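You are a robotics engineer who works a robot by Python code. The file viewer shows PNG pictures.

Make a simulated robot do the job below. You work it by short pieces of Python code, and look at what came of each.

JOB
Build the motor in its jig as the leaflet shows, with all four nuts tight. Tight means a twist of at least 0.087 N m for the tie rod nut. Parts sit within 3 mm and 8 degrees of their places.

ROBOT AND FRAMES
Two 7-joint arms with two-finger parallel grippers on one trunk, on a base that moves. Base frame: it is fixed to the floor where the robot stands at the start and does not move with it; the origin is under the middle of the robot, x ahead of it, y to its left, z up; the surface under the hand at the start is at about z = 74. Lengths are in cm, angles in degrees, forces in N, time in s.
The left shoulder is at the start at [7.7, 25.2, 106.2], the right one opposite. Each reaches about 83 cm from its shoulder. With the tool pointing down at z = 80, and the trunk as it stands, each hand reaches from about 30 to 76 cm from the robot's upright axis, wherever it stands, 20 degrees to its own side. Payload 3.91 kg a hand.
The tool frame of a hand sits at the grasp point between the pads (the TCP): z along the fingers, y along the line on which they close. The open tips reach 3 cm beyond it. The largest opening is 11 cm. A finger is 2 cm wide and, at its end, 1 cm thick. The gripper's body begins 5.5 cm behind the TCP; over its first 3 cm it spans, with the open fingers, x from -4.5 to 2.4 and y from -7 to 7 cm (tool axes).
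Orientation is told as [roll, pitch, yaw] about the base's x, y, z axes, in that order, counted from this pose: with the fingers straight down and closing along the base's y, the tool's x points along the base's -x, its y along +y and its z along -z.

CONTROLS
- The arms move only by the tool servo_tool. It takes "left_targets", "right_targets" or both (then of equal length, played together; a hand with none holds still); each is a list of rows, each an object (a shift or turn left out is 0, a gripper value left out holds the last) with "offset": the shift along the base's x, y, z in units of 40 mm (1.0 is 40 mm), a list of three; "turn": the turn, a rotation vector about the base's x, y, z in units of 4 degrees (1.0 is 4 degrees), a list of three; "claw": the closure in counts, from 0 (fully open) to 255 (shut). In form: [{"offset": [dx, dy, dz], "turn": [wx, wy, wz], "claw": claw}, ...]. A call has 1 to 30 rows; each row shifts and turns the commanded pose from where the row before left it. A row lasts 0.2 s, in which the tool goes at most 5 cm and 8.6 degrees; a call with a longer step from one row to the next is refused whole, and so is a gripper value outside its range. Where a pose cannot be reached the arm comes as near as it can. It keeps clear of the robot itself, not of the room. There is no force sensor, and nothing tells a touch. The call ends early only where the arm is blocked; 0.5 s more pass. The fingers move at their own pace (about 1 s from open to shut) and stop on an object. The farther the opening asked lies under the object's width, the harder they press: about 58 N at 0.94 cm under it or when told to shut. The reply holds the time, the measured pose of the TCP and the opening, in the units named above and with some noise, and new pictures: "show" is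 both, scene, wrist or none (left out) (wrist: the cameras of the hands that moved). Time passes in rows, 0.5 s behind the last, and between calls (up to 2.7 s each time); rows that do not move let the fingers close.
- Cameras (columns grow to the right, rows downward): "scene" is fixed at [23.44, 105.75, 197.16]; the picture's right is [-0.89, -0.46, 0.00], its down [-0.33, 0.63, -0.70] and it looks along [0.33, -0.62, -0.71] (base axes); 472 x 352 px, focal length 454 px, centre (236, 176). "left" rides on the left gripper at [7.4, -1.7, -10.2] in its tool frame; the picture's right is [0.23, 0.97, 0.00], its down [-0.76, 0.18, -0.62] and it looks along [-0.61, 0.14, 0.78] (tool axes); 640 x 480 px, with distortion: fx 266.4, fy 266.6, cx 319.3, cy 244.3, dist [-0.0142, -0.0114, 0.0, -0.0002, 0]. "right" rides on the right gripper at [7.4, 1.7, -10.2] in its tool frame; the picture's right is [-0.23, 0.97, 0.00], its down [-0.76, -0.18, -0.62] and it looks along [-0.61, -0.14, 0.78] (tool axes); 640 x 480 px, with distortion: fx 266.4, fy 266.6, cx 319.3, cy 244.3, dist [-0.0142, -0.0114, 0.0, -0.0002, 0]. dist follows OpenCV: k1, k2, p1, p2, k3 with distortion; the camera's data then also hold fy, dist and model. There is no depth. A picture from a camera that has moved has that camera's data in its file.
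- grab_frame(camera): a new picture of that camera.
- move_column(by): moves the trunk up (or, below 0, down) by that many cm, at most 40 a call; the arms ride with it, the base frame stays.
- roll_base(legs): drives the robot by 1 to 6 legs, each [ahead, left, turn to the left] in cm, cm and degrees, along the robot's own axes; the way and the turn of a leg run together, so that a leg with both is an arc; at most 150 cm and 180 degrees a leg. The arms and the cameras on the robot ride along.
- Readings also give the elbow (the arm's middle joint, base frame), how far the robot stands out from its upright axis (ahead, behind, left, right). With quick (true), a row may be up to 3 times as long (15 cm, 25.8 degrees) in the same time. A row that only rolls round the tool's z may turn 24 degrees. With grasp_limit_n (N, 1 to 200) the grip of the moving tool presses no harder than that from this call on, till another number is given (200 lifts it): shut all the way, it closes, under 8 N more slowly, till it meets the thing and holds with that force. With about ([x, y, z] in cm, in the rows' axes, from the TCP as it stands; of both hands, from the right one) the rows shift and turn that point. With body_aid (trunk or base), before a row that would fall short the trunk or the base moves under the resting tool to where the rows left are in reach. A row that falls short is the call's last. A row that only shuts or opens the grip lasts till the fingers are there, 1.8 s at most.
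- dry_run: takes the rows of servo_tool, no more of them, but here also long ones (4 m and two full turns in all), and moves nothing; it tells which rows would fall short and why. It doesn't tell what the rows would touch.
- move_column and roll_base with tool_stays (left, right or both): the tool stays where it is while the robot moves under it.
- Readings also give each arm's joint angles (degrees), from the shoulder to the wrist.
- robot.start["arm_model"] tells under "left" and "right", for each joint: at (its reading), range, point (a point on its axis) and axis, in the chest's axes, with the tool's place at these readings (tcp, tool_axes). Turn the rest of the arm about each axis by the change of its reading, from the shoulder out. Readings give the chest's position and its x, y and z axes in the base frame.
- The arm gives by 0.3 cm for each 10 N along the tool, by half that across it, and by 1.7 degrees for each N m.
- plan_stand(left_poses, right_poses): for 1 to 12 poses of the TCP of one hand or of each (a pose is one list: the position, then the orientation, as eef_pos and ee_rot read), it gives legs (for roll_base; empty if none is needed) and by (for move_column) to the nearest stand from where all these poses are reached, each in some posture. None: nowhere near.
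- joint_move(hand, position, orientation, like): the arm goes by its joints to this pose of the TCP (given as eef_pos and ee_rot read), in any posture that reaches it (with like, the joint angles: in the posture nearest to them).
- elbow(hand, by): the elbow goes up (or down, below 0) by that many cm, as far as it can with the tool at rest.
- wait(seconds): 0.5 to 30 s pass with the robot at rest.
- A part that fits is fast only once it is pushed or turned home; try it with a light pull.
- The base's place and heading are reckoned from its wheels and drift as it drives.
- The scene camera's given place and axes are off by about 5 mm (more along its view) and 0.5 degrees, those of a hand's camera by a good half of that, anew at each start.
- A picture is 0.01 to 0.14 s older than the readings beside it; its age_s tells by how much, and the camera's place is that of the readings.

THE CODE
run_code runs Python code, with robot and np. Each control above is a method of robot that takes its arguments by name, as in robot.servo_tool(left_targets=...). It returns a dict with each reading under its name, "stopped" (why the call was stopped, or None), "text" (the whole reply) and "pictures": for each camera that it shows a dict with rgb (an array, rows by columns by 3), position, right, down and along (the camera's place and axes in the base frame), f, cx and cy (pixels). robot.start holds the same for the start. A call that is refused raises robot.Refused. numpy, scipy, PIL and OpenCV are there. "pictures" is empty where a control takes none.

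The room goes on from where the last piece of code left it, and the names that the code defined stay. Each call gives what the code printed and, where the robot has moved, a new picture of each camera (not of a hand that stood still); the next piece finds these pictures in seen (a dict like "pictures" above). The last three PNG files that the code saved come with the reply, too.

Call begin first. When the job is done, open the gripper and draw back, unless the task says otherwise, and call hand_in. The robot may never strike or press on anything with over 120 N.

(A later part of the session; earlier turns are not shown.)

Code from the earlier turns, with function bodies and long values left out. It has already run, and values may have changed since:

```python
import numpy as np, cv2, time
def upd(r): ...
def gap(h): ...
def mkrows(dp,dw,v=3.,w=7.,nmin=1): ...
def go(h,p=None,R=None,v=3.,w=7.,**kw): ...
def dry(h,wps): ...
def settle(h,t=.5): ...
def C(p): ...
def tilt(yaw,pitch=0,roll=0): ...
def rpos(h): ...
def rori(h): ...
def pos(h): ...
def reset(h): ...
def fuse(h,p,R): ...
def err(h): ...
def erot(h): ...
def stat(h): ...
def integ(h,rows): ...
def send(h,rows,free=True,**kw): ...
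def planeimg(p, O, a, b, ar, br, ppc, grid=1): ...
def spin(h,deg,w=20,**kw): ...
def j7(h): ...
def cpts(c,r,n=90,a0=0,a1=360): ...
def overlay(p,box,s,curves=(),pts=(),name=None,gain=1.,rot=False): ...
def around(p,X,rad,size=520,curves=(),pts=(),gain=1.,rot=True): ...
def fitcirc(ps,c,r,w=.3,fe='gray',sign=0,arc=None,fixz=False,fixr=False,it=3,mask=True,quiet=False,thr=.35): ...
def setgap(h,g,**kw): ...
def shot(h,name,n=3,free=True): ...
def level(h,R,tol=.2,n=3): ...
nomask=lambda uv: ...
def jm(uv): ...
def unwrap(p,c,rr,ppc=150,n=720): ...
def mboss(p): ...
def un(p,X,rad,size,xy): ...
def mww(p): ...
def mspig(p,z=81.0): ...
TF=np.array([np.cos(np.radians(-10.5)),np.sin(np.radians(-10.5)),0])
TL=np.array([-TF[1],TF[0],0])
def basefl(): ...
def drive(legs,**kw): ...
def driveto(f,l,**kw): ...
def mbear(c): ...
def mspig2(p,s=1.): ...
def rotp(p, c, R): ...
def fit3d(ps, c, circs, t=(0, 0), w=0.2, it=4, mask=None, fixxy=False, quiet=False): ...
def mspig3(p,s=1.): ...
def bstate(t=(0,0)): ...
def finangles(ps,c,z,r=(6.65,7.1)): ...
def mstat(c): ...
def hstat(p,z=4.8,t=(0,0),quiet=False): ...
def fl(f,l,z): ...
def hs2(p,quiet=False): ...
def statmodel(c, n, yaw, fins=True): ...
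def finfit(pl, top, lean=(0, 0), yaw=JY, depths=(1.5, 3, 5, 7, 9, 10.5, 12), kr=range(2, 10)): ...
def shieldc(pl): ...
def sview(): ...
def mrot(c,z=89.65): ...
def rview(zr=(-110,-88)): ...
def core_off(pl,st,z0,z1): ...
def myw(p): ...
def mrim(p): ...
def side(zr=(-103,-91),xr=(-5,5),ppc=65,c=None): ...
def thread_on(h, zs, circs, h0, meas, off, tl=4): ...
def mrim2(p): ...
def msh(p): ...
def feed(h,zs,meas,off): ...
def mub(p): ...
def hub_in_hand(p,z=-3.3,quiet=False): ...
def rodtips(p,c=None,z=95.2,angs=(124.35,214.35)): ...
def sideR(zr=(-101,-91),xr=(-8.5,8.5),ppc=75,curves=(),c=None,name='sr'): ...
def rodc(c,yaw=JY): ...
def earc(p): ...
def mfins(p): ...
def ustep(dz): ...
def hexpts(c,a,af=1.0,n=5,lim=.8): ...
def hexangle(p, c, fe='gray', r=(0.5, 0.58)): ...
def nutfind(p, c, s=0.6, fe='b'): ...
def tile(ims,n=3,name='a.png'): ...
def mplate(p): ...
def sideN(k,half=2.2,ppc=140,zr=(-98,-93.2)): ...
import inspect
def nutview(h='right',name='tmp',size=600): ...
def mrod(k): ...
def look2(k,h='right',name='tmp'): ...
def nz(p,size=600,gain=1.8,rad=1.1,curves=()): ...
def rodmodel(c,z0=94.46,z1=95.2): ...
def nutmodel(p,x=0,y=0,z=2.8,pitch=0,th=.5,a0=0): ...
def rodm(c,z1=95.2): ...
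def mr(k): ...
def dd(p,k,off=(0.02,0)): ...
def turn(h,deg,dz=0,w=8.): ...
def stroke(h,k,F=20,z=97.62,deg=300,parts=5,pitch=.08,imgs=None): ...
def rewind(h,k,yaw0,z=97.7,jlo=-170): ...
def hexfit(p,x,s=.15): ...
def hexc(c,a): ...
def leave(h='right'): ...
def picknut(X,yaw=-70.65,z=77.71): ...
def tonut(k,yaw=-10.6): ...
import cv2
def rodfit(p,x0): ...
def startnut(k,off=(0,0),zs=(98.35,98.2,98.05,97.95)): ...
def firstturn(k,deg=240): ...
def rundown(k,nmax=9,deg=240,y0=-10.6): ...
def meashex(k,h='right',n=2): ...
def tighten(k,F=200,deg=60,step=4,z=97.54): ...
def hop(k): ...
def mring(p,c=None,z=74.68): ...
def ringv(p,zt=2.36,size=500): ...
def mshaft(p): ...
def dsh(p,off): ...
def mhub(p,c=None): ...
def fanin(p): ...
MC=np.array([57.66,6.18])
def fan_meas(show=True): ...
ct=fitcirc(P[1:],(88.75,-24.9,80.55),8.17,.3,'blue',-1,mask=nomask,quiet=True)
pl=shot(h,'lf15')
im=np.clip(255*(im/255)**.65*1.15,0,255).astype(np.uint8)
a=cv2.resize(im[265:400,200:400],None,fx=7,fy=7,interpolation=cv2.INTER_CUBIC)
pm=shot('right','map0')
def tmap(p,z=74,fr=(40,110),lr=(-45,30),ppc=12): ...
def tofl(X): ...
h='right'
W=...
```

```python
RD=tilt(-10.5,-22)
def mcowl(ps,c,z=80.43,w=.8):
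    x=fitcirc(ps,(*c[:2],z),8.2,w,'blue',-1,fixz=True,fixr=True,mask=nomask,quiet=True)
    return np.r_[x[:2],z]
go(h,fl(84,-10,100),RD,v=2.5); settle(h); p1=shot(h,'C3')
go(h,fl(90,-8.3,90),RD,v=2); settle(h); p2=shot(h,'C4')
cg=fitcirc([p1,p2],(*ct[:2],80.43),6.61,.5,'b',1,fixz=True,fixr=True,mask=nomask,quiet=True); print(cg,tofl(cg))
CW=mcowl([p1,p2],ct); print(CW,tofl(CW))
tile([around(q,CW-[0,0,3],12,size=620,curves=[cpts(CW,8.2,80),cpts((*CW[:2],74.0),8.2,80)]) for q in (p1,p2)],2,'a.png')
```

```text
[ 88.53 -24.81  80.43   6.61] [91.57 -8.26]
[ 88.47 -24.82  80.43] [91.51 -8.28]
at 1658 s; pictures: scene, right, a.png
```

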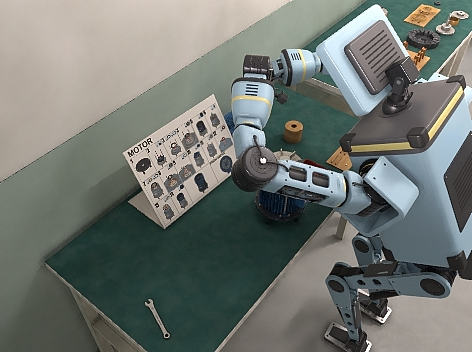

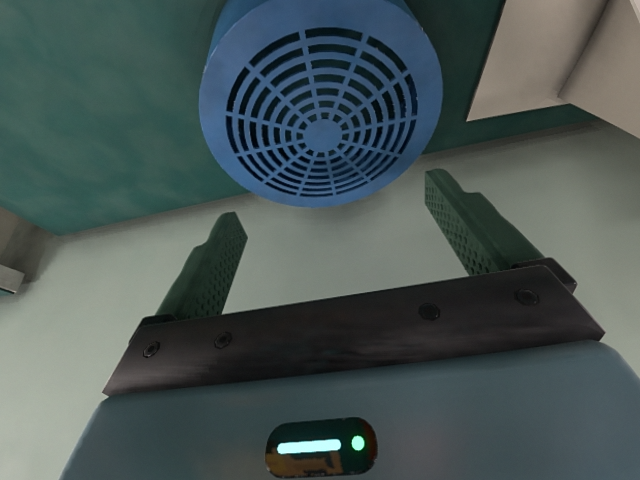

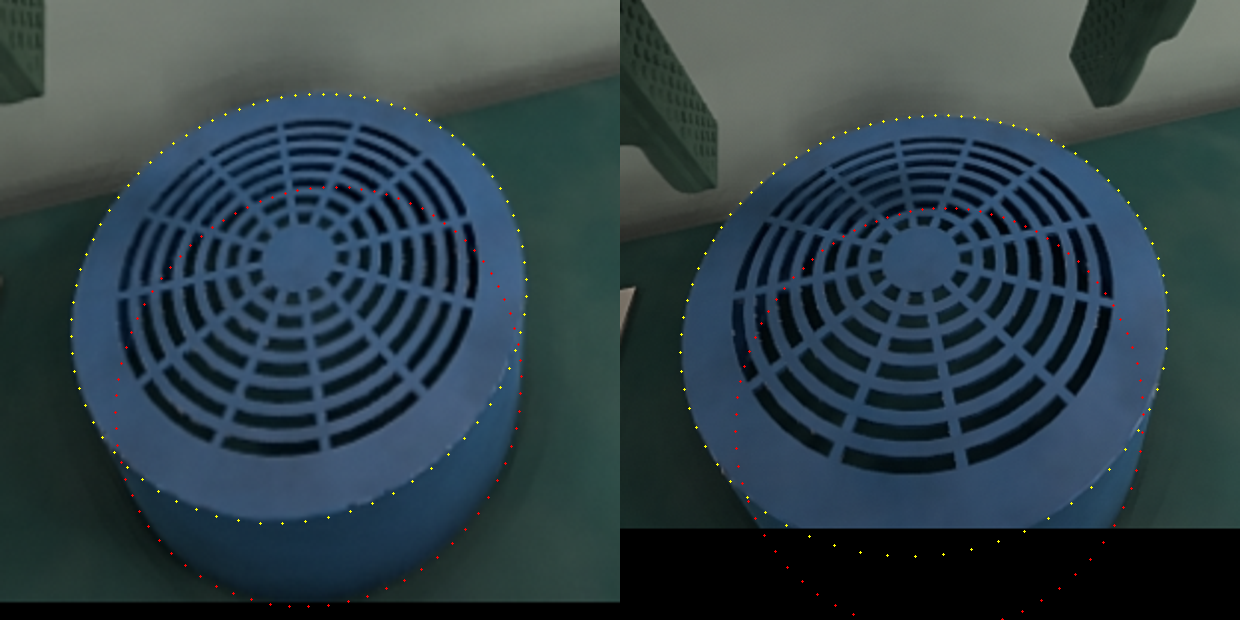

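```python
go(h,fl(92.6,-8.28,85),RD,v=1.5); settle(h); level(h,RD,.3)
for z in (84.2,83.8,83.6,83.4,83.25,83.1):
    send(h,mkrows((0,0,z-pos(h)[2]),(0,0,0),v=.4),free=False)
    q=shot(h,'tmp',free=False); print(z,q['tcp'].round(2),err(h).round(2),erot(h).round(1))
    if q['tcp'][2]-z>.3: break
def mgr(p,c,z=80.43,w=.4):
    x=fitcirc([p],(*c[:2],z),6.61,w,'b',1,fixz=True,fixr=True,mask=nomask,quiet=True); return np.r_[x[:2],z]
c0=mgr(q,CW); print(tofl(c0)); a=around(q,CW,10,size=600,curves=[cpts(c0,8.2,80),cpts(c0,6.61,80)])
send(h,mkrows(-2*np.r_[TF[:2],0],(0,0,0),v=.4),free=False)
q=shot(h,'tmp',free=False); c1=mgr(q,c0-2*np.r_[TF[:2],0]); print(tofl(c1),tofl(q['tcp']),err(h).round(2),erot(h).round(1))
tile([a,around(q,c1,10,size=600,curves=[cpts(c1,8.2,80),cpts(c1,6.61,80)])],2,'a.png')
```

```text
84.2 [ 89.72 -25.06  84.24] [ 0.11 -0.08  0.07] [ 0.1 -0.2 -0. ]
83.8 [ 89.78 -25.06  83.89] [ 0.06 -0.08  0.08] [ 0.1 -0.2 -0. ]
83.6 [ 89.75 -25.03  83.74] [ 0.11 -0.01  0.12] [ 0.1 -0.1 -0. ]
83.4 [ 89.68 -24.91  83.61] [-0.01  0.09  0.21] [ 0.1 -0.2 -0. ]
83.25 [ 89.68 -24.9   83.6 ] [-0.01  0.1   0.35] [-0.  -0.2 -0.1]
[91.61 -8.18]
[89.82 -8.28] [90.83 -8.27] [ 0.01 -0.05  0.28] [-0.2 -0.3 -0.1]
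at 1664 s; pictures: scene, right, a.png
```

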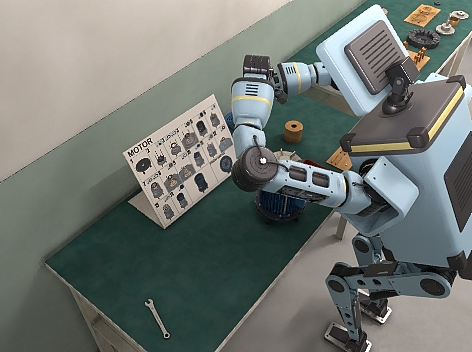

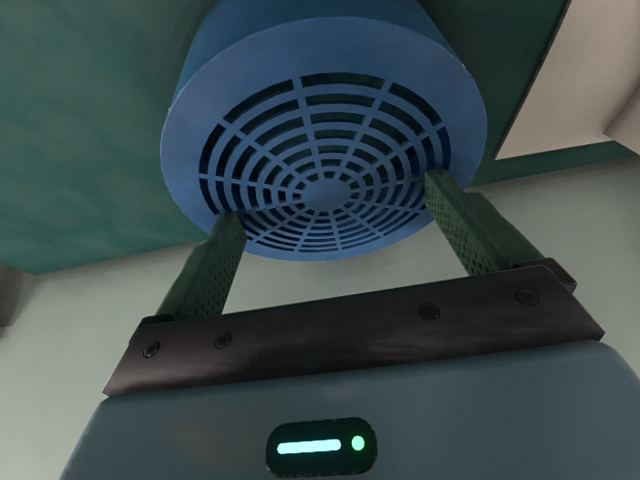

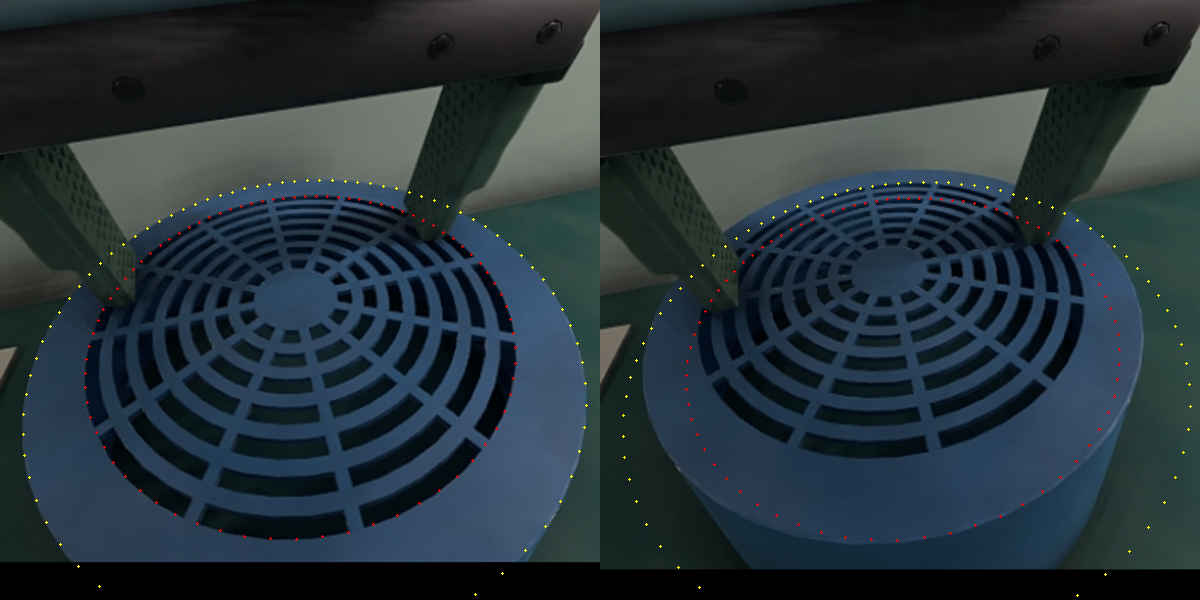

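```python
send(h,mkrows((0,0,.4),(0,0,0)),free=False); reset(h); go(h,fl(86,-14,98),RD,v=2)
go(h,fl(80,-18,100),RD,v=2)
driveto(22,6); reset('left'); reset('right'); stat('right')
RD=tilt(-10.5,-25)
W=[(fl(90,-8.3,92),RD),(fl(97.5,-8.3,86),RD),(fl(99,-8.3,82),RD),(fl(80,-5,82),RD)]
r=dry(h,W)
```

```text
base [22.22, 1.78, -8.8] [21.5  5.8 -8.8] [62.7, 31.1, 52.6, 47.2]
right est [ 80.19 -22.55  99.82] [ -0.2 -22.1 -10.4] err [0. 0. 0.] [0. 0. 0.] gap 10.44 j [ 140.   32.  -95.   94.  -95.   83. -116.] t 1671.4
every row is in reach
at 1671 s; pictures: scene, right, left
```

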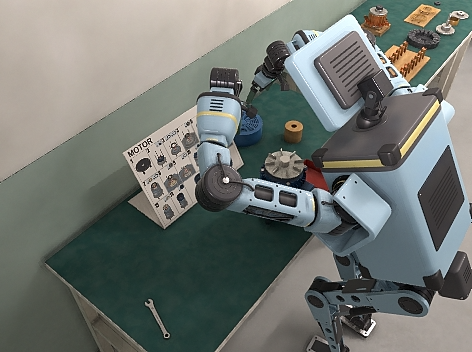

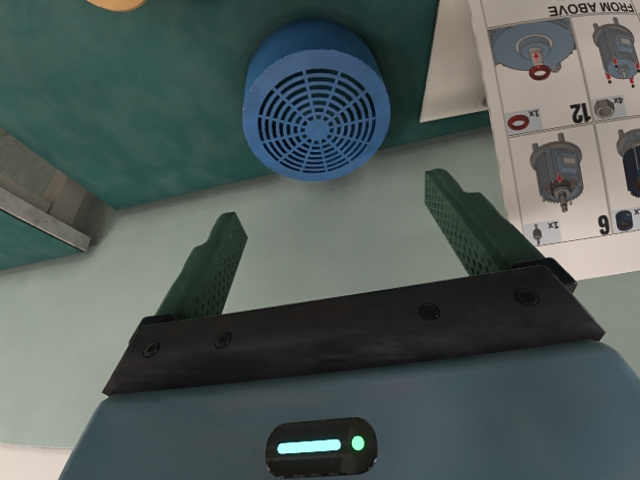

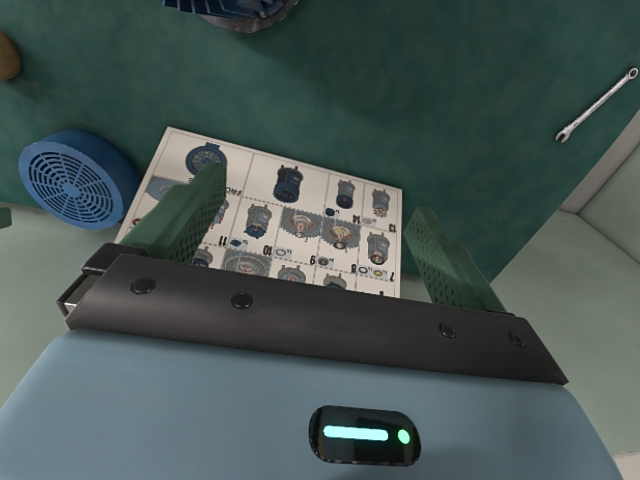

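```python
go(h,fl(90,-8.3,92),RD,v=2); settle(h); p2=shot(h,'C5')
CW=mcowl([p2],CW); cg=mgr(p2,CW); print(tofl(CW),tofl(cg))
tile([around(p2,CW-[0,0,3],12,size=620,curves=[cpts(CW,8.2,80),cpts(CW,6.61,80)]),tmap(p2,fr=(84,108),lr=(-26,10),ppc=26)],2,'a.png')
```

```text
[91.34 -8.45] [91.41 -8.39]
at 1674 s; pictures: scene, right, a.png
```

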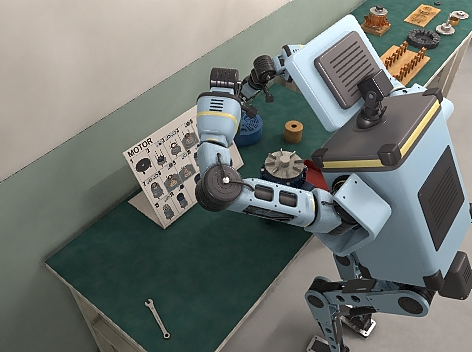

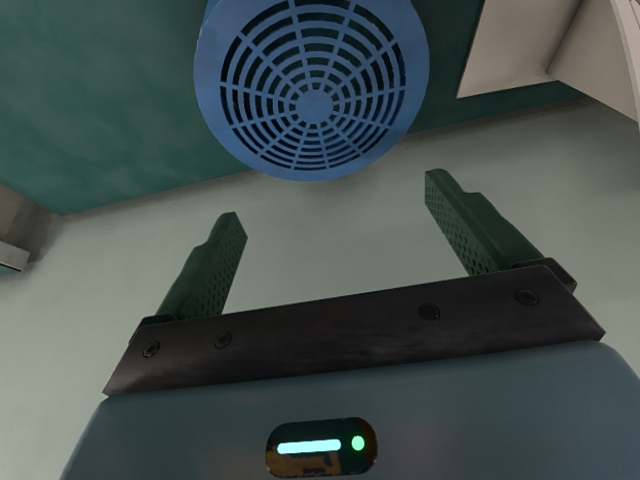

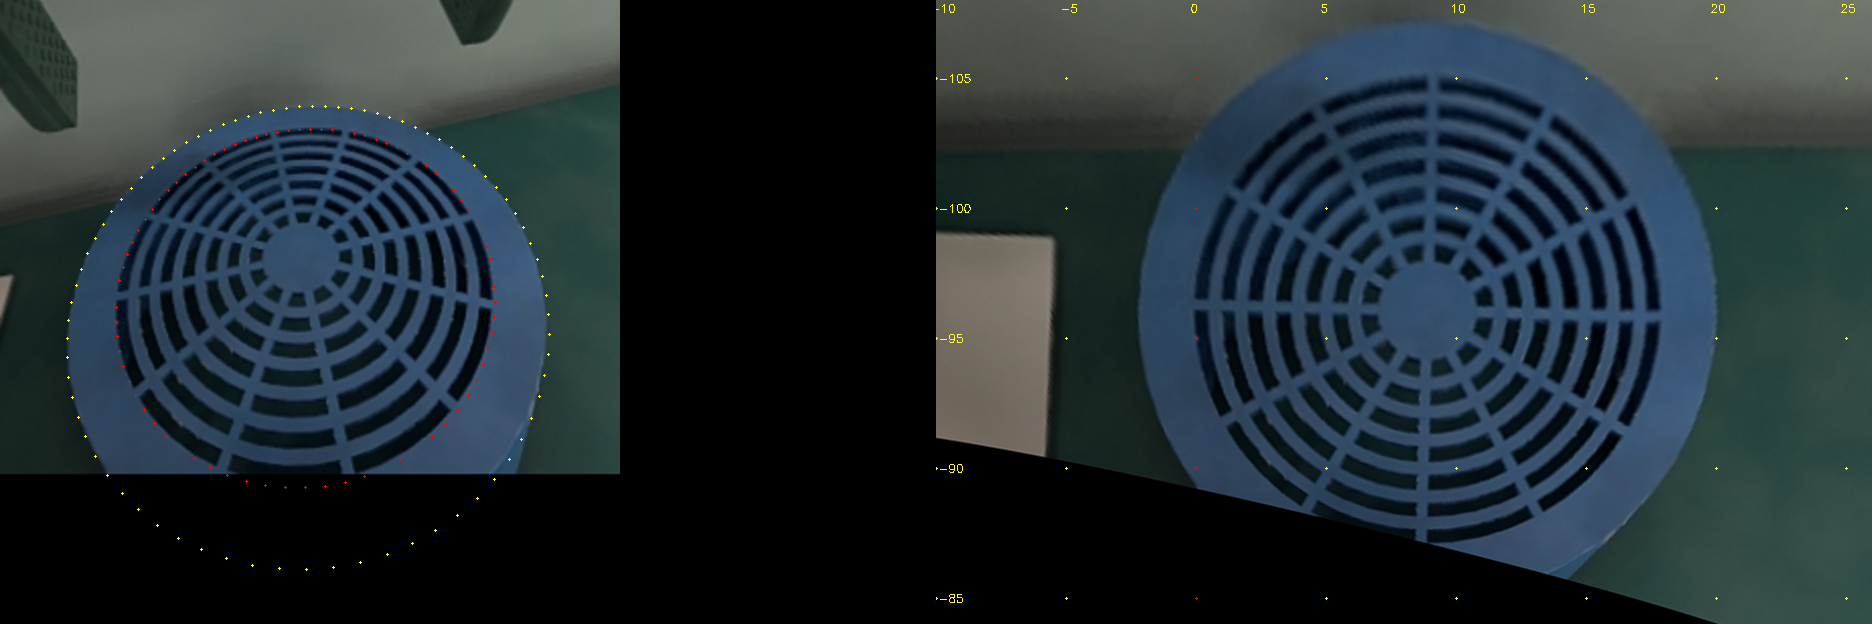

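```python
go(h,fl(96.5,-8.42,86.3),RD,v=1.5); settle(h); level(h,RD,.3); go(h,fl(97.3,-8.42,84.7),v=.8)
for t in (1/3,2/3,1):
    T=fl(97.3+1.38*t,-8.42,84.7-2.93*t); send(h,mkrows(T-pos(h),(0,0,0),v=.4),free=False)
    q=shot(h,'tmp',free=False); print(tofl(q['tcp']).round(2),q['tcp'][2].round(2),err(h).round(2),erot(h).round(1))
    if np.linalg.norm(err(h))>.35: raise RuntimeError('touch')
a=q['rgb'][::-1,::-1].copy()
u=fl(-18.9,3.4,0)-fl(0,0,0); u/=np.linalg.norm(u)
send(h,mkrows(3*u,(0,0,0),v=.4),free=False)
q=shot(h,'tmp',free=False); c1=mgr(q,CW+2.5*u); print(tofl(c1),tofl(q['tcp']),err(h).round(2),erot(h).round(1),gap(h))
tile([a,overlay(q,(0,0,640,480),1,curves=[cpts(c1,8.2,80),cpts(c1,6.61,80)],rot=True)],2,'a.png')
```

```text
[97.83 -8.24] 83.56 [ 0.07  0.19 -0.13] [-0.1  0.1  0.1]
[98.2  -8.28] 82.75 [0.02 0.09 0.  ] [-0.   0.1  0.1]
[98.64 -8.39] 81.68 [ 0.05  0.01 -0.04] [ 0.3  0.2 -0.1]
[89.05 -7.78] [95.77 -7.79] [-0.02  0.02  0.1 ] [ 0.3 -0.  -0. ] 10.49
at 1682 s; pictures: scene, right, a.png
```

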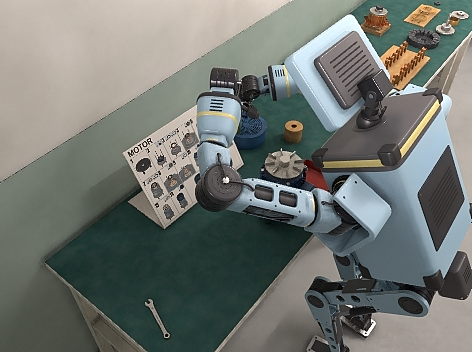

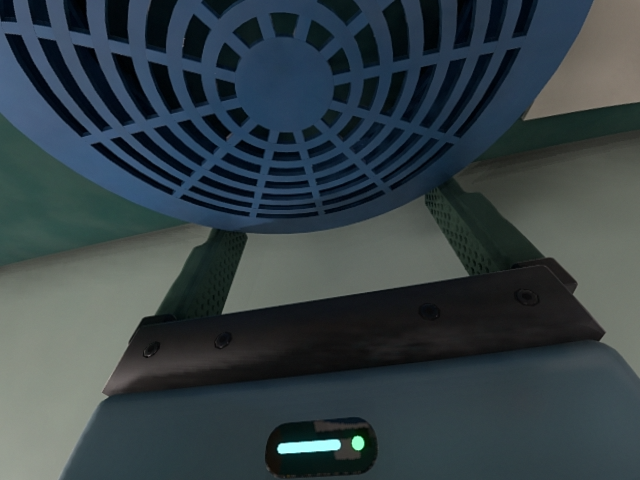

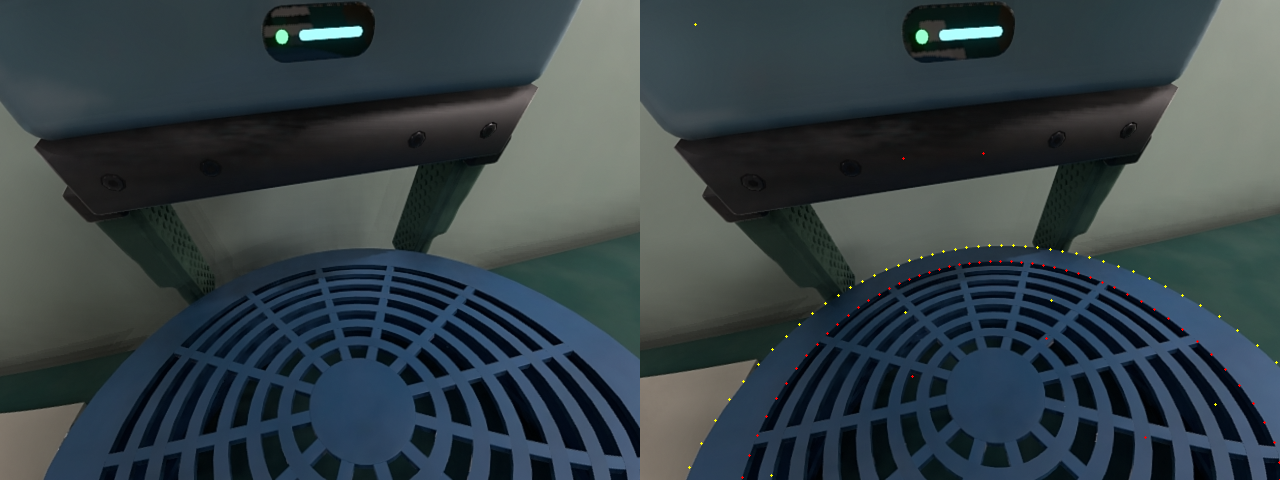

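```python
D=fl(73,-5,0)-np.r_[c1[:2],0]; D[2]=0
for i in range(2):
    send(h,mkrows(D/2,(0,0,0),v=.7),free=False)
    q=shot(h,'tmp',free=False); c1=mgr(q,c1+D/2); print(tofl(c1),tofl(q['tcp']),q['tcp'][2].round(2),err(h).round(2),gap(h))
reset(h); send(h,mkrows(.7*np.r_[TF[:2],0],(0,0,0),v=.4)); send(h,mkrows(-5*RD[:,2],(0,0,0),v=1))
go(h,fl(74,-8,100),tilt(-10.5),v=2); settle(h); p1=shot(h,'C6')
CW=mcowl([p1],c1); cg=mgr(p1,CW); print(tofl(CW),tofl(cg))
tile([around(p1,CW-[0,0,3],14,size=620,curves=[cpts(CW,8.2,80),cpts(CW,6.61,80)]),tmap(p1,z=80.43,fr=(60,86),lr=(-24,12),ppc=24)],2,'a.png')
```

```text
[80.91 -6.61] [87.66 -6.63] 81.81 [-0.03 -0.18 -0.02] 10.48
[72.84 -5.05] [79.61 -5.04] 81.74 [-0.04 -0.01  0.04] 10.48
[72.85 -5.02] [72.87 -5.01]
at 1693 s; pictures: scene, right, a.png
```

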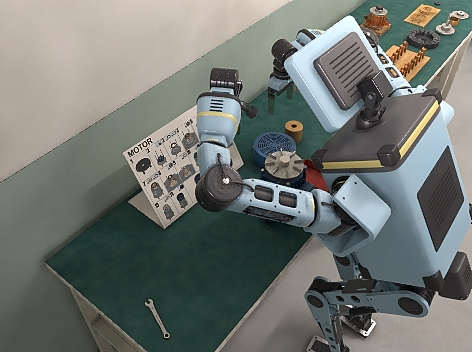

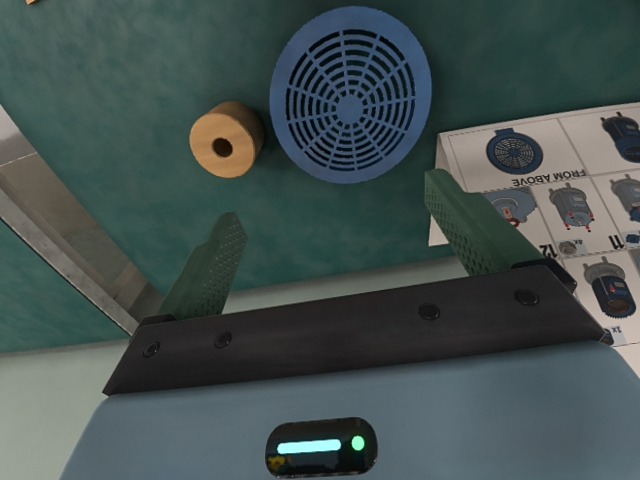

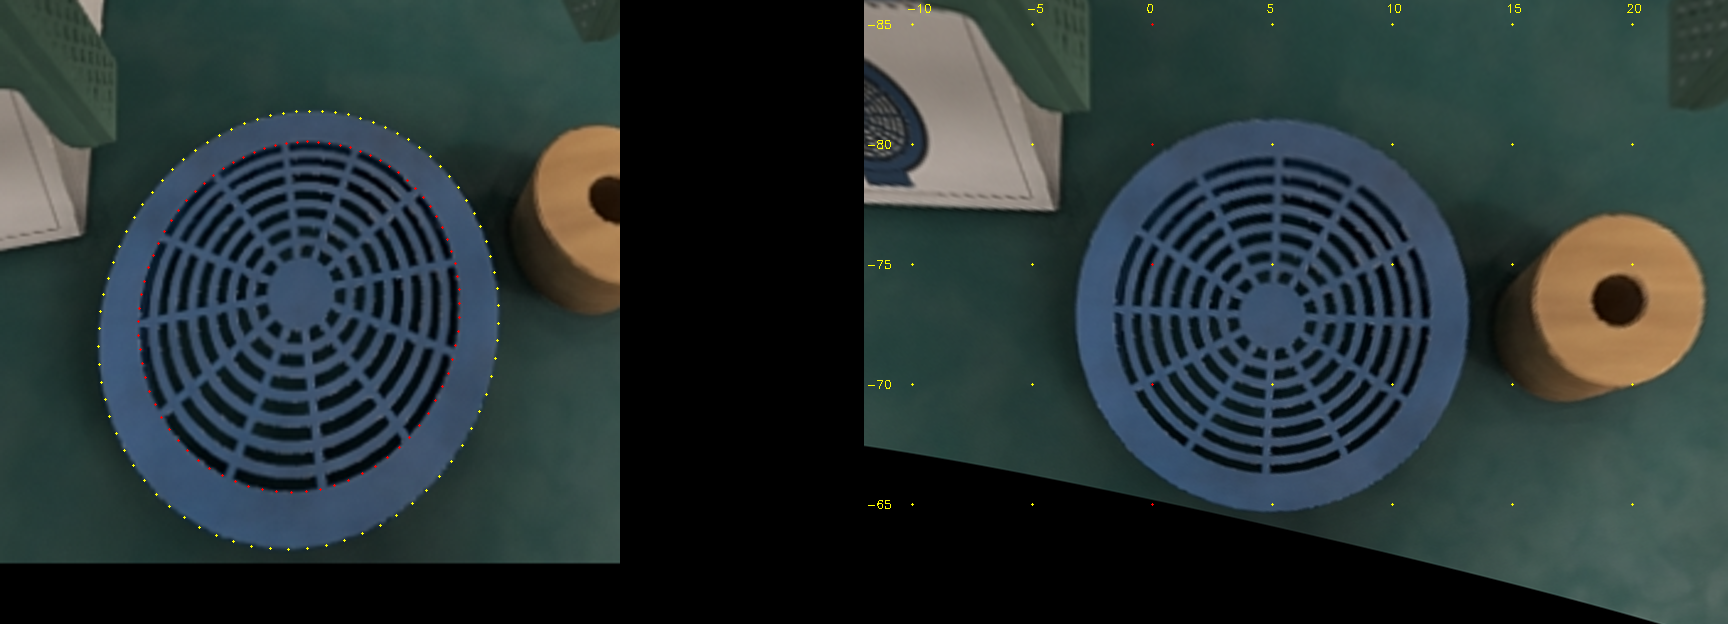

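```python
go('right',fl(72,-14,108),tilt(-10.5),v=2.5)
driveto(19,-5); reset('left'); reset('right')
r=robot.move_column(by=15); upd(r); print(r['text']); reset('left'); reset('right'); stat('left'); stat('right')
```

```text
base [18.19, -8.62, -8.8] [19.5 -5.2 -8.8] [54.6, 31.1, 52.6, 51.9]
t: 1699.1
left_eef_pos: [69.17, 6.06, 124.99]
left_ee_rot: [-0.1, -0.2, -10.1]
left_finger_gap: 10.47
left_joint angles: [121.1, 37.9, -73.6, 89.9, -77.3, 114.9, -124.9]
left_elbow: [54.91, 29.7, 130.39]
right_eef_pos: [64.17, -37.05, 122.78]
right_ee_rot: [0.2, 0.1, -10.7]
right_finger_gap: 10.47
right_joint angles: [116.6, 35.7, -71.0, 87.6, -81.5, 115.1, -122.9]
right_elbow: [43.11, -55.07, 128.3]
trunk travel left (down, up): [-47.5, 3.9]
robot x, y, heading: [18.2, -8.61, -8.8]
stands out: [54.9, 28.0, 51.0, 50.0]
chest position: [19.79, -8.63, 122.67]
chest axes: [[0.9489, -0.1477, -0.279], [0.1538, 0.9881, -0.0001], [0.2757, -0.0428, 0.9603]]
left est [ 69.17   6.06 124.99] [ -0.1  -0.2 -10.1] err [0. 0. 0.] [0. 0. 0.] gap 10.47 j [ 121.   38.  -74.   90.  -77.  115. -125.] t 1699.1
right est [ 64.17 -37.05 122.78] [  0.2   0.1 -10.7] err [0. 0. 0.] [0. 0. 0.] gap 10.47 j [ 117.   36.  -71.   88.  -82.  115. -123.] t 1699.1
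at 1699 s; pictures: scene, right, left
```

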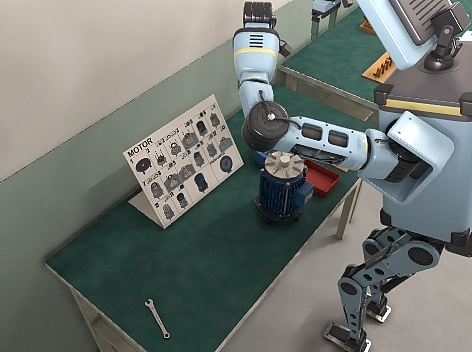

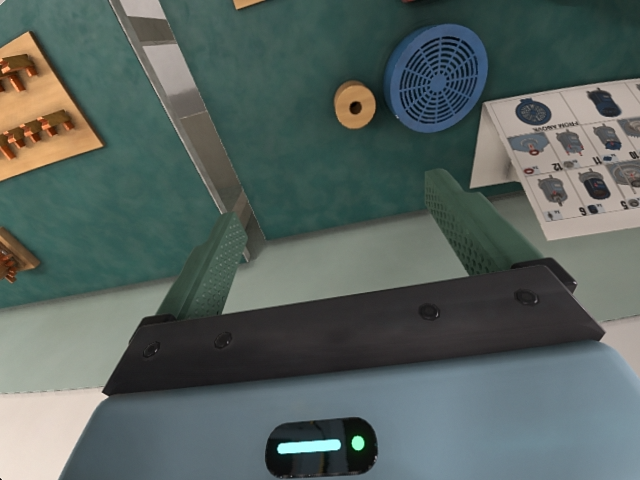

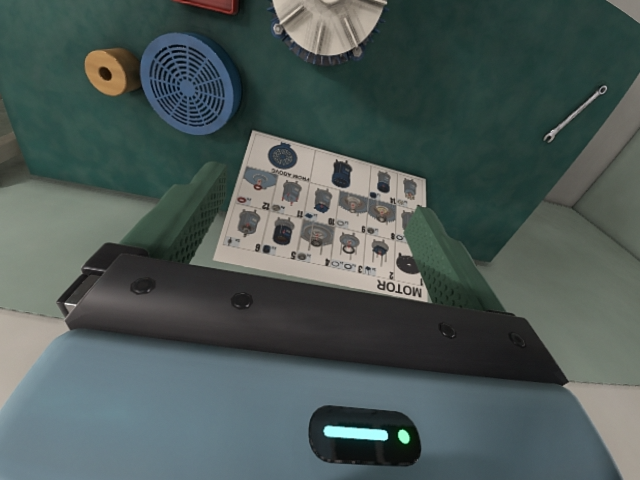

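```python
go('left',fl(72,12,114),tilt(-10.5),v=2.5); go('right',fl(72,-22,114),tilt(-10.5),v=2.5)
spin('left',270); spin('right',-270)
YL,YR=-100.5,79.5
level('left',tilt(YL),.3); level('right',tilt(YR),.3); setgap('left',8); setgap('right',8); stat('left'); stat('right')
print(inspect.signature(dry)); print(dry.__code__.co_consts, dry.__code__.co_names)
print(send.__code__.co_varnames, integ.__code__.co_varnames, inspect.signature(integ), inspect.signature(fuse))
print(mkrows((1,2,3),(0,0,5)))
```

```text
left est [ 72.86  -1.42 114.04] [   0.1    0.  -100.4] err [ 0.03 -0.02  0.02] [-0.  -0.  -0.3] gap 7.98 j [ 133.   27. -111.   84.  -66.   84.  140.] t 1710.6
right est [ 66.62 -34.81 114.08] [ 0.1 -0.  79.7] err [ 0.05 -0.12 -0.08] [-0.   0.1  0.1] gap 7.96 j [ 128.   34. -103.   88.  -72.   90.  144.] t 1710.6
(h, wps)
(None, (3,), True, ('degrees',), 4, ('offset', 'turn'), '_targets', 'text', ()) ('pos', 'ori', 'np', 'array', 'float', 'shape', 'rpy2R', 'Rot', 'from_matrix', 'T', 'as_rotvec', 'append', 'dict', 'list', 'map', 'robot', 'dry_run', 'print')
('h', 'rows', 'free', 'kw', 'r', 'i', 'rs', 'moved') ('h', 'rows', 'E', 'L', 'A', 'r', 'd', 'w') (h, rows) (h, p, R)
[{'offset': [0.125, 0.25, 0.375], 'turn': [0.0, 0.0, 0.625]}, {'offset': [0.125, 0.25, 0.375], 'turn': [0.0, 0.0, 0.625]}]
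at 1711 s; pictures: scene, right, left
```

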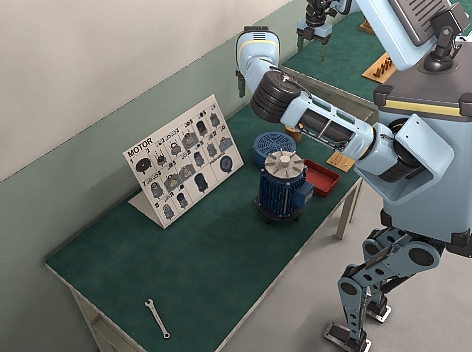

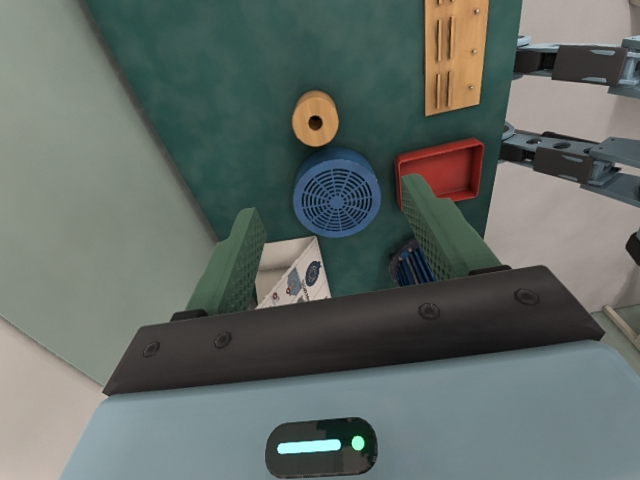

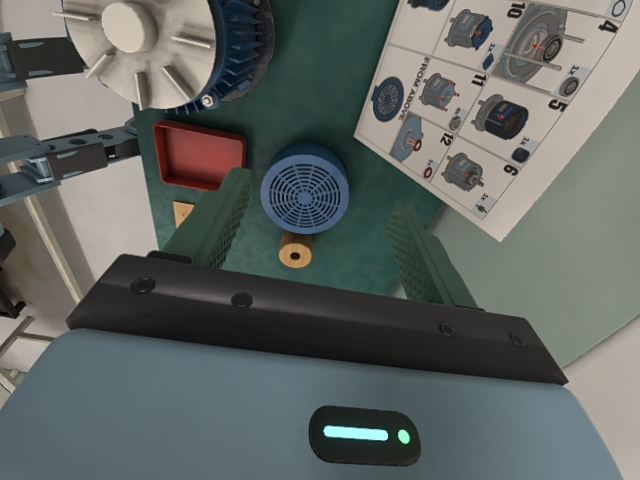

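```python
HS=('left','right')
def rows2(dl,dr,wl=(0,0,0),wr=(0,0,0),v=1.5,w=4.):
    n=max(len(mkrows(dl,wl,v,w)),len(mkrows(dr,wr,v,w)))
    f=lambda d,a:[dict(offset=[float(x) for x in np.array(d,float)/4/n],turn=[float(x) for x in np.array(a,float)/4/n]) for i in range(n)]
    return f(dl,wl),f(dr,wr)
def send2(rl,rr,free=True):
    for i in range(0,len(rl),30):
        a,b=rl[i:i+30],rr[i:i+30]
        r=robot.servo_tool(left_targets=a,right_targets=b); upd(r); integ('left',a); integ('right',b)
        if r.get('stopped'): print(r['text']); raise RuntimeError(r['stopped'])
    if free:
        for h in HS:
            if np.linalg.norm(err(h))>.45: print('big error',h,err(h).round(2))
            fuse(h,rpos(h),rori(h))
    return r
def go2(pl,pr,v=1.5,free=True): return send2(*rows2(np.array(pl)-pos('left'),np.array(pr)-pos('right'),v=v),free=free)
def mv2(d,v=1.5,free=False): return send2(*rows2(d,d,v=v),free=free)
def dry2(W):
    L=[];R_=[]; a,b=pos('left'),pos('right')
    for pl,pr in W:
        L.append(dict(offset=[float(x) for x in (pl-a)/4])); R_.append(dict(offset=[float(x) for x in (pr-b)/4])); a,b=pl,pr
    print(robot.dry_run(left_targets=L,right_targets=R_)['text'])
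def pair(c,D,z): 
    u=np.r_[TL[:2],0]; c=np.r_[c[:2],z]; return c+D*u,c-D*u
pl=shot('left','tmp'); pr=shot('right','tmp')
for q in (pl,pr): print(tofl(mcowl([q],CW)))
CW=mcowl([pl,pr],CW); print(tofl(CW))
dry2([pair(CW,9.2,112),pair(CW,9.2,95),pair(CW,9.2,80.2),pair(CW,7.6,80.2),pair(CW,7.6,95),pair(CW,7.6,107)])
```

```text
[72.84 -4.86]
[72.89 -4.82]
[72.85 -4.85]
every row is in reach
at 1711 s; pictures: scene
```

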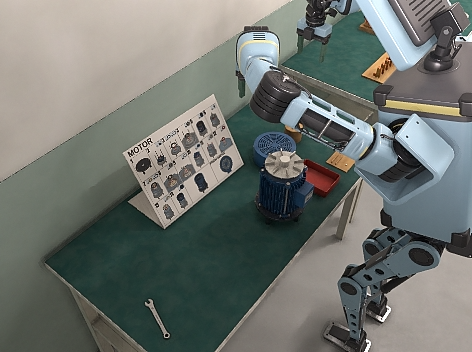

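```python
def armclear(r):
    E=np.array(r['left_elbow']); Wp=pos('left')+[0,0,19]
    best=99
    for t in np.linspace(0,1,30):
        X=E+(Wp-E)*t; rr=np.linalg.norm(X[:2]-MC)
        for R_,z_ in ((8.2,95.2),(6.3,98.3),(1.7,99.1)):
            best=min(best,np.hypot(max(rr-R_,0),max(X[2]-z_,0)))
    print('left elbow',tofl(E).round(1),E[2],'axis clearance to motor',round(best,1),'| right elbow',r['right_elbow'],'j7',j7('left'),j7('right'))
    return best
r=go2(*pair(CW,9.2,112),v=2); armclear(r)
r=go2(*pair(CW,9.2,98),v=2); armclear(r)
r=go2(*pair(CW,9.2,91),v=1.5); armclear(r)
for h,y in zip(HS,(YL,YR)): level(h,tilt(y),.25); stat(h)
```

```text
left elbow [52.6 27.7] 134.17 axis clearance to motor 33.9 | right elbow [46.66, -48.04, 131.64] j7 144.0 148.2
left elbow [54.7 26.8] 127.12 axis clearance to motor 22.7 | right elbow [48.16, -48.06, 124.8] j7 146.1 150.6
left elbow [55.1 26.1] 123.09 axis clearance to motor 17.1 | right elbow [48.65, -47.32, 120.95] j7 146.4 150.3
left est [72.41 -8.98 90.98] [   0.1    0.  -100.7] err [-0.01  0.03 -0.03] [-0. -0. -0.] gap 7.98 j [ 110.   12. -120.   75.  -78.   64.  146.] t 1716.3
right est [ 69.02 -27.05  91.01] [-0.2 -0.3 79.8] err [ 0.11 -0.03  0.05] [ 0.   0.  -0.1] gap 7.96 j [ 106.   20. -112.   80.  -86.   68.  150.] t 1717.6
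at 1718 s; pictures: scene, right, left
```

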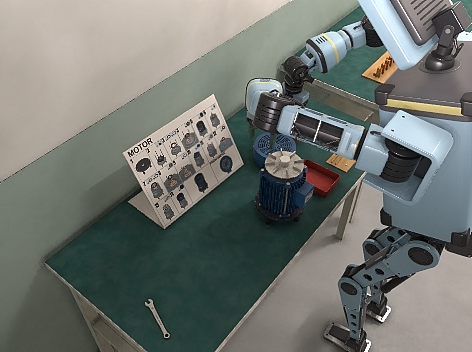

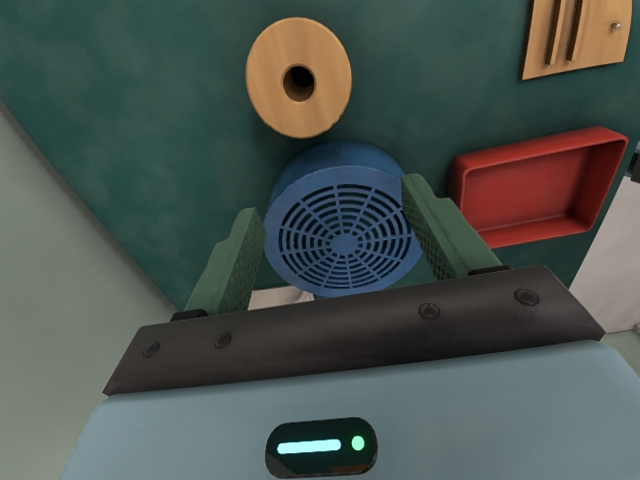

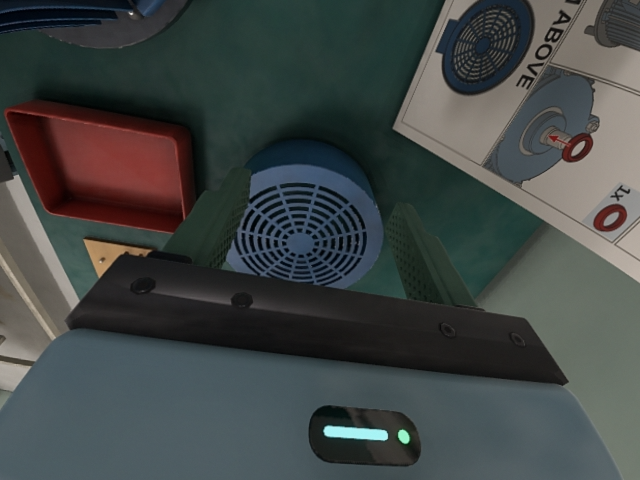

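```python
r=go2(*pair(CW,9.2,84.5),v=1.2); c=armclear(r)
pl=shot('left','k0l'); pr=shot('right','k0r')
for q in (pl,pr): print(tofl(mgr(q,CW)),tofl(q['tcp']))
CW=mgr(pl,CW)/2+mgr(pr,CW)/2
if c>11:
    r=go2(*pair(CW,9.1,82.3),v=.6,free=False); armclear(r); print(err('left').round(2),err('right').round(2))
    r=go2(*pair(CW,9.1,80.2),v=.6,free=False); armclear(r); print(err('left').round(2),err('right').round(2))
pl=shot('left','k1l'); pr=shot('right','k1r')
ov=lambda q,c,z=80.43:overlay(q,(0,0,640,330),1.45,curves=[cpts((*c[:2],z),8.2,120),cpts((*c[:2],z-6.4),8.2,120)],rot=True)
tile([ov(pl,CW),ov(pr,CW)],2,'a.png')
```

```text
left elbow [55.4 24.5] 118.87 axis clearance to motor 12.2 | right elbow [48.18, -45.96, 117.44] j7 144.9 148.8
[73.   -4.81] [72.94  4.57]
[72.92 -4.86] [ 72.85 -14.02]
left elbow [54.9 24.1] 117.25 axis clearance to motor 10.5 | right elbow [48.74, -45.09, 115.44] j7 143.8 147.7
[ 0.05  0.09 -0.03] [-0.02  0.02  0.04]
left elbow [54.7 23.1] 115.98 axis clearance to motor 9.0 | right elbow [48.4, -44.34, 114.24] j7 142.5 146.5
[-0.17  0.08 -0.02] [ 0.03  0.1  -0.07]
at 1722 s; pictures: scene, right, left, a.png
```

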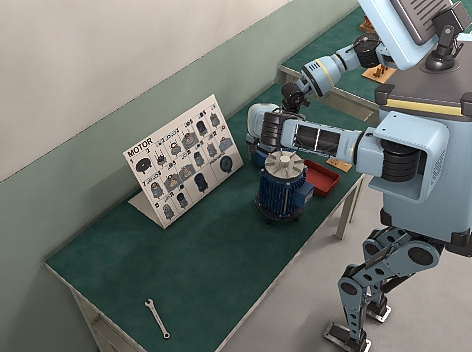

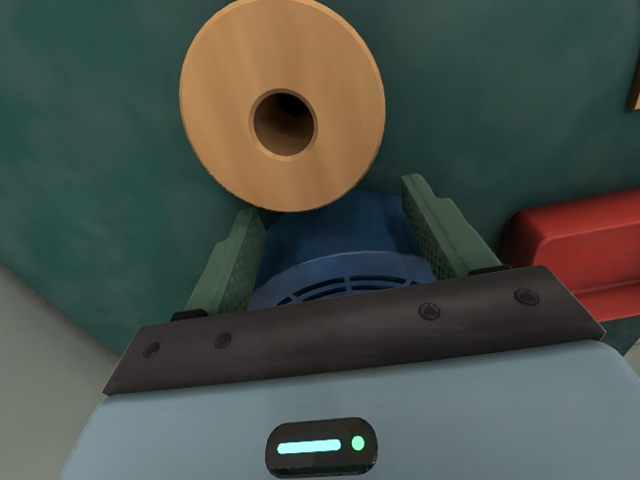

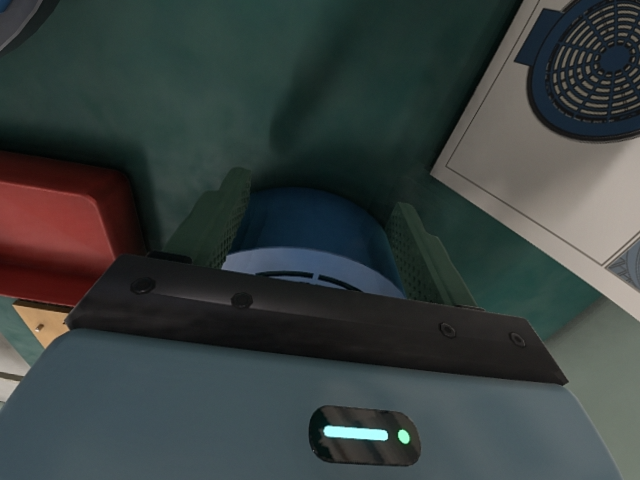

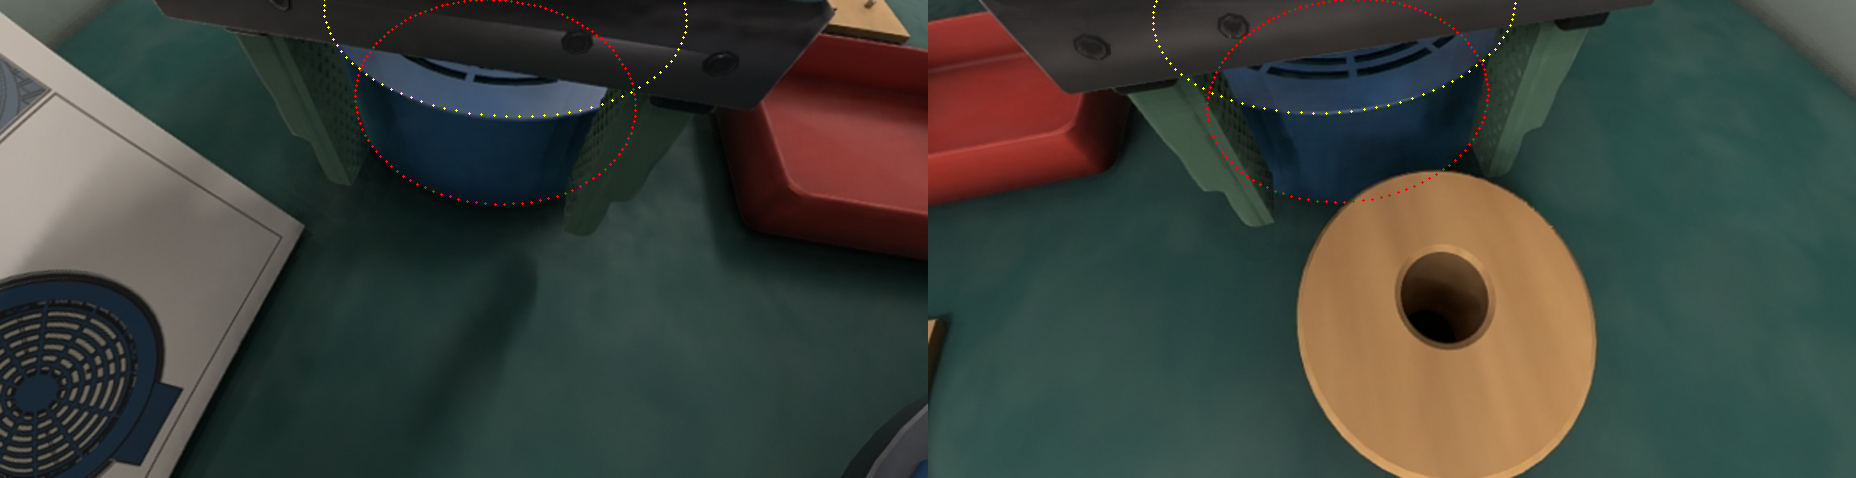

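```python
U=np.r_[TL[:2],0]; Fw=np.r_[TF[:2],0]
def sq(tag=''):
    ql=shot('left','ql',free=False); qr=shot('right','qr',free=False)
    el=ql['tcp']-pos('left'); er=qr['tcp']-pos('right')
    print(tag,'Dcmd %.2f Dact %.2f'%((pos('left')-pos('right'))@U/2,(ql['tcp']-qr['tcp'])@U/2),'eL(f,l,z)',np.round([el@Fw,el@U,el[2]],2),'eR',np.round([er@Fw,er@U,er[2]],2),'gaps %.2f %.2f'%(gap('left'),gap('right')),'rot',erot('left').round(1),erot('right').round(1))
    return ql,qr
for D in (8.5,8.25,8.05,7.85,7.65):
    go2(*pair(CW,D,80.2),v=.3,free=False); ql,qr=sq()
    if (ql['tcp']-qr['tcp'])@U/2-D>.36: break
tile([ov(ql,CW),ov(qr,CW)],2,'a.png')
```

```text
Dcmd 8.50 Dact 8.40 eL(f,l,z) [-0.03 -0.03  0.07] eR [ 0.02  0.17 -0.07] gaps 7.98 7.96 rot [ 0.   0.1 -0.1] [ 0.  0. -0.]
 Dcmd 8.25 Dact 8.16 eL(f,l,z) [-0.15 -0.06  0.02] eR [ 0.02  0.12 -0.13] gaps 7.98 7.96 rot [-0. -0. -0.] [ 0.  0. -0.]
 Dcmd 8.05 Dact 8.12 eL(f,l,z) [-0.03  0.09  0.07] eR [ 0.05 -0.05 -0.01] gaps 7.99 7.96 rot [ 0.1 -0.  -0. ] [-0.2  0.1  0.2]
 Dcmd 7.85 Dact 8.08 eL(f,l,z) [-0.03  0.29  0.07] eR [ 0.03 -0.16 -0.04] gaps 8.03 8.00 rot [ 0.2 -0.  -0. ] [-0.3  0.2  0.3]
 Dcmd 7.65 Dact 8.08 eL(f,l,z) [-0.03  0.5   0.05] eR [ 0.04 -0.36 -0.04] gaps 8.03 8.03 rot [ 0.4 -0.1 -0. ] [-0.4  0.2  0.3]
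at 1725 s; pictures: scene, right, left, a.png
```

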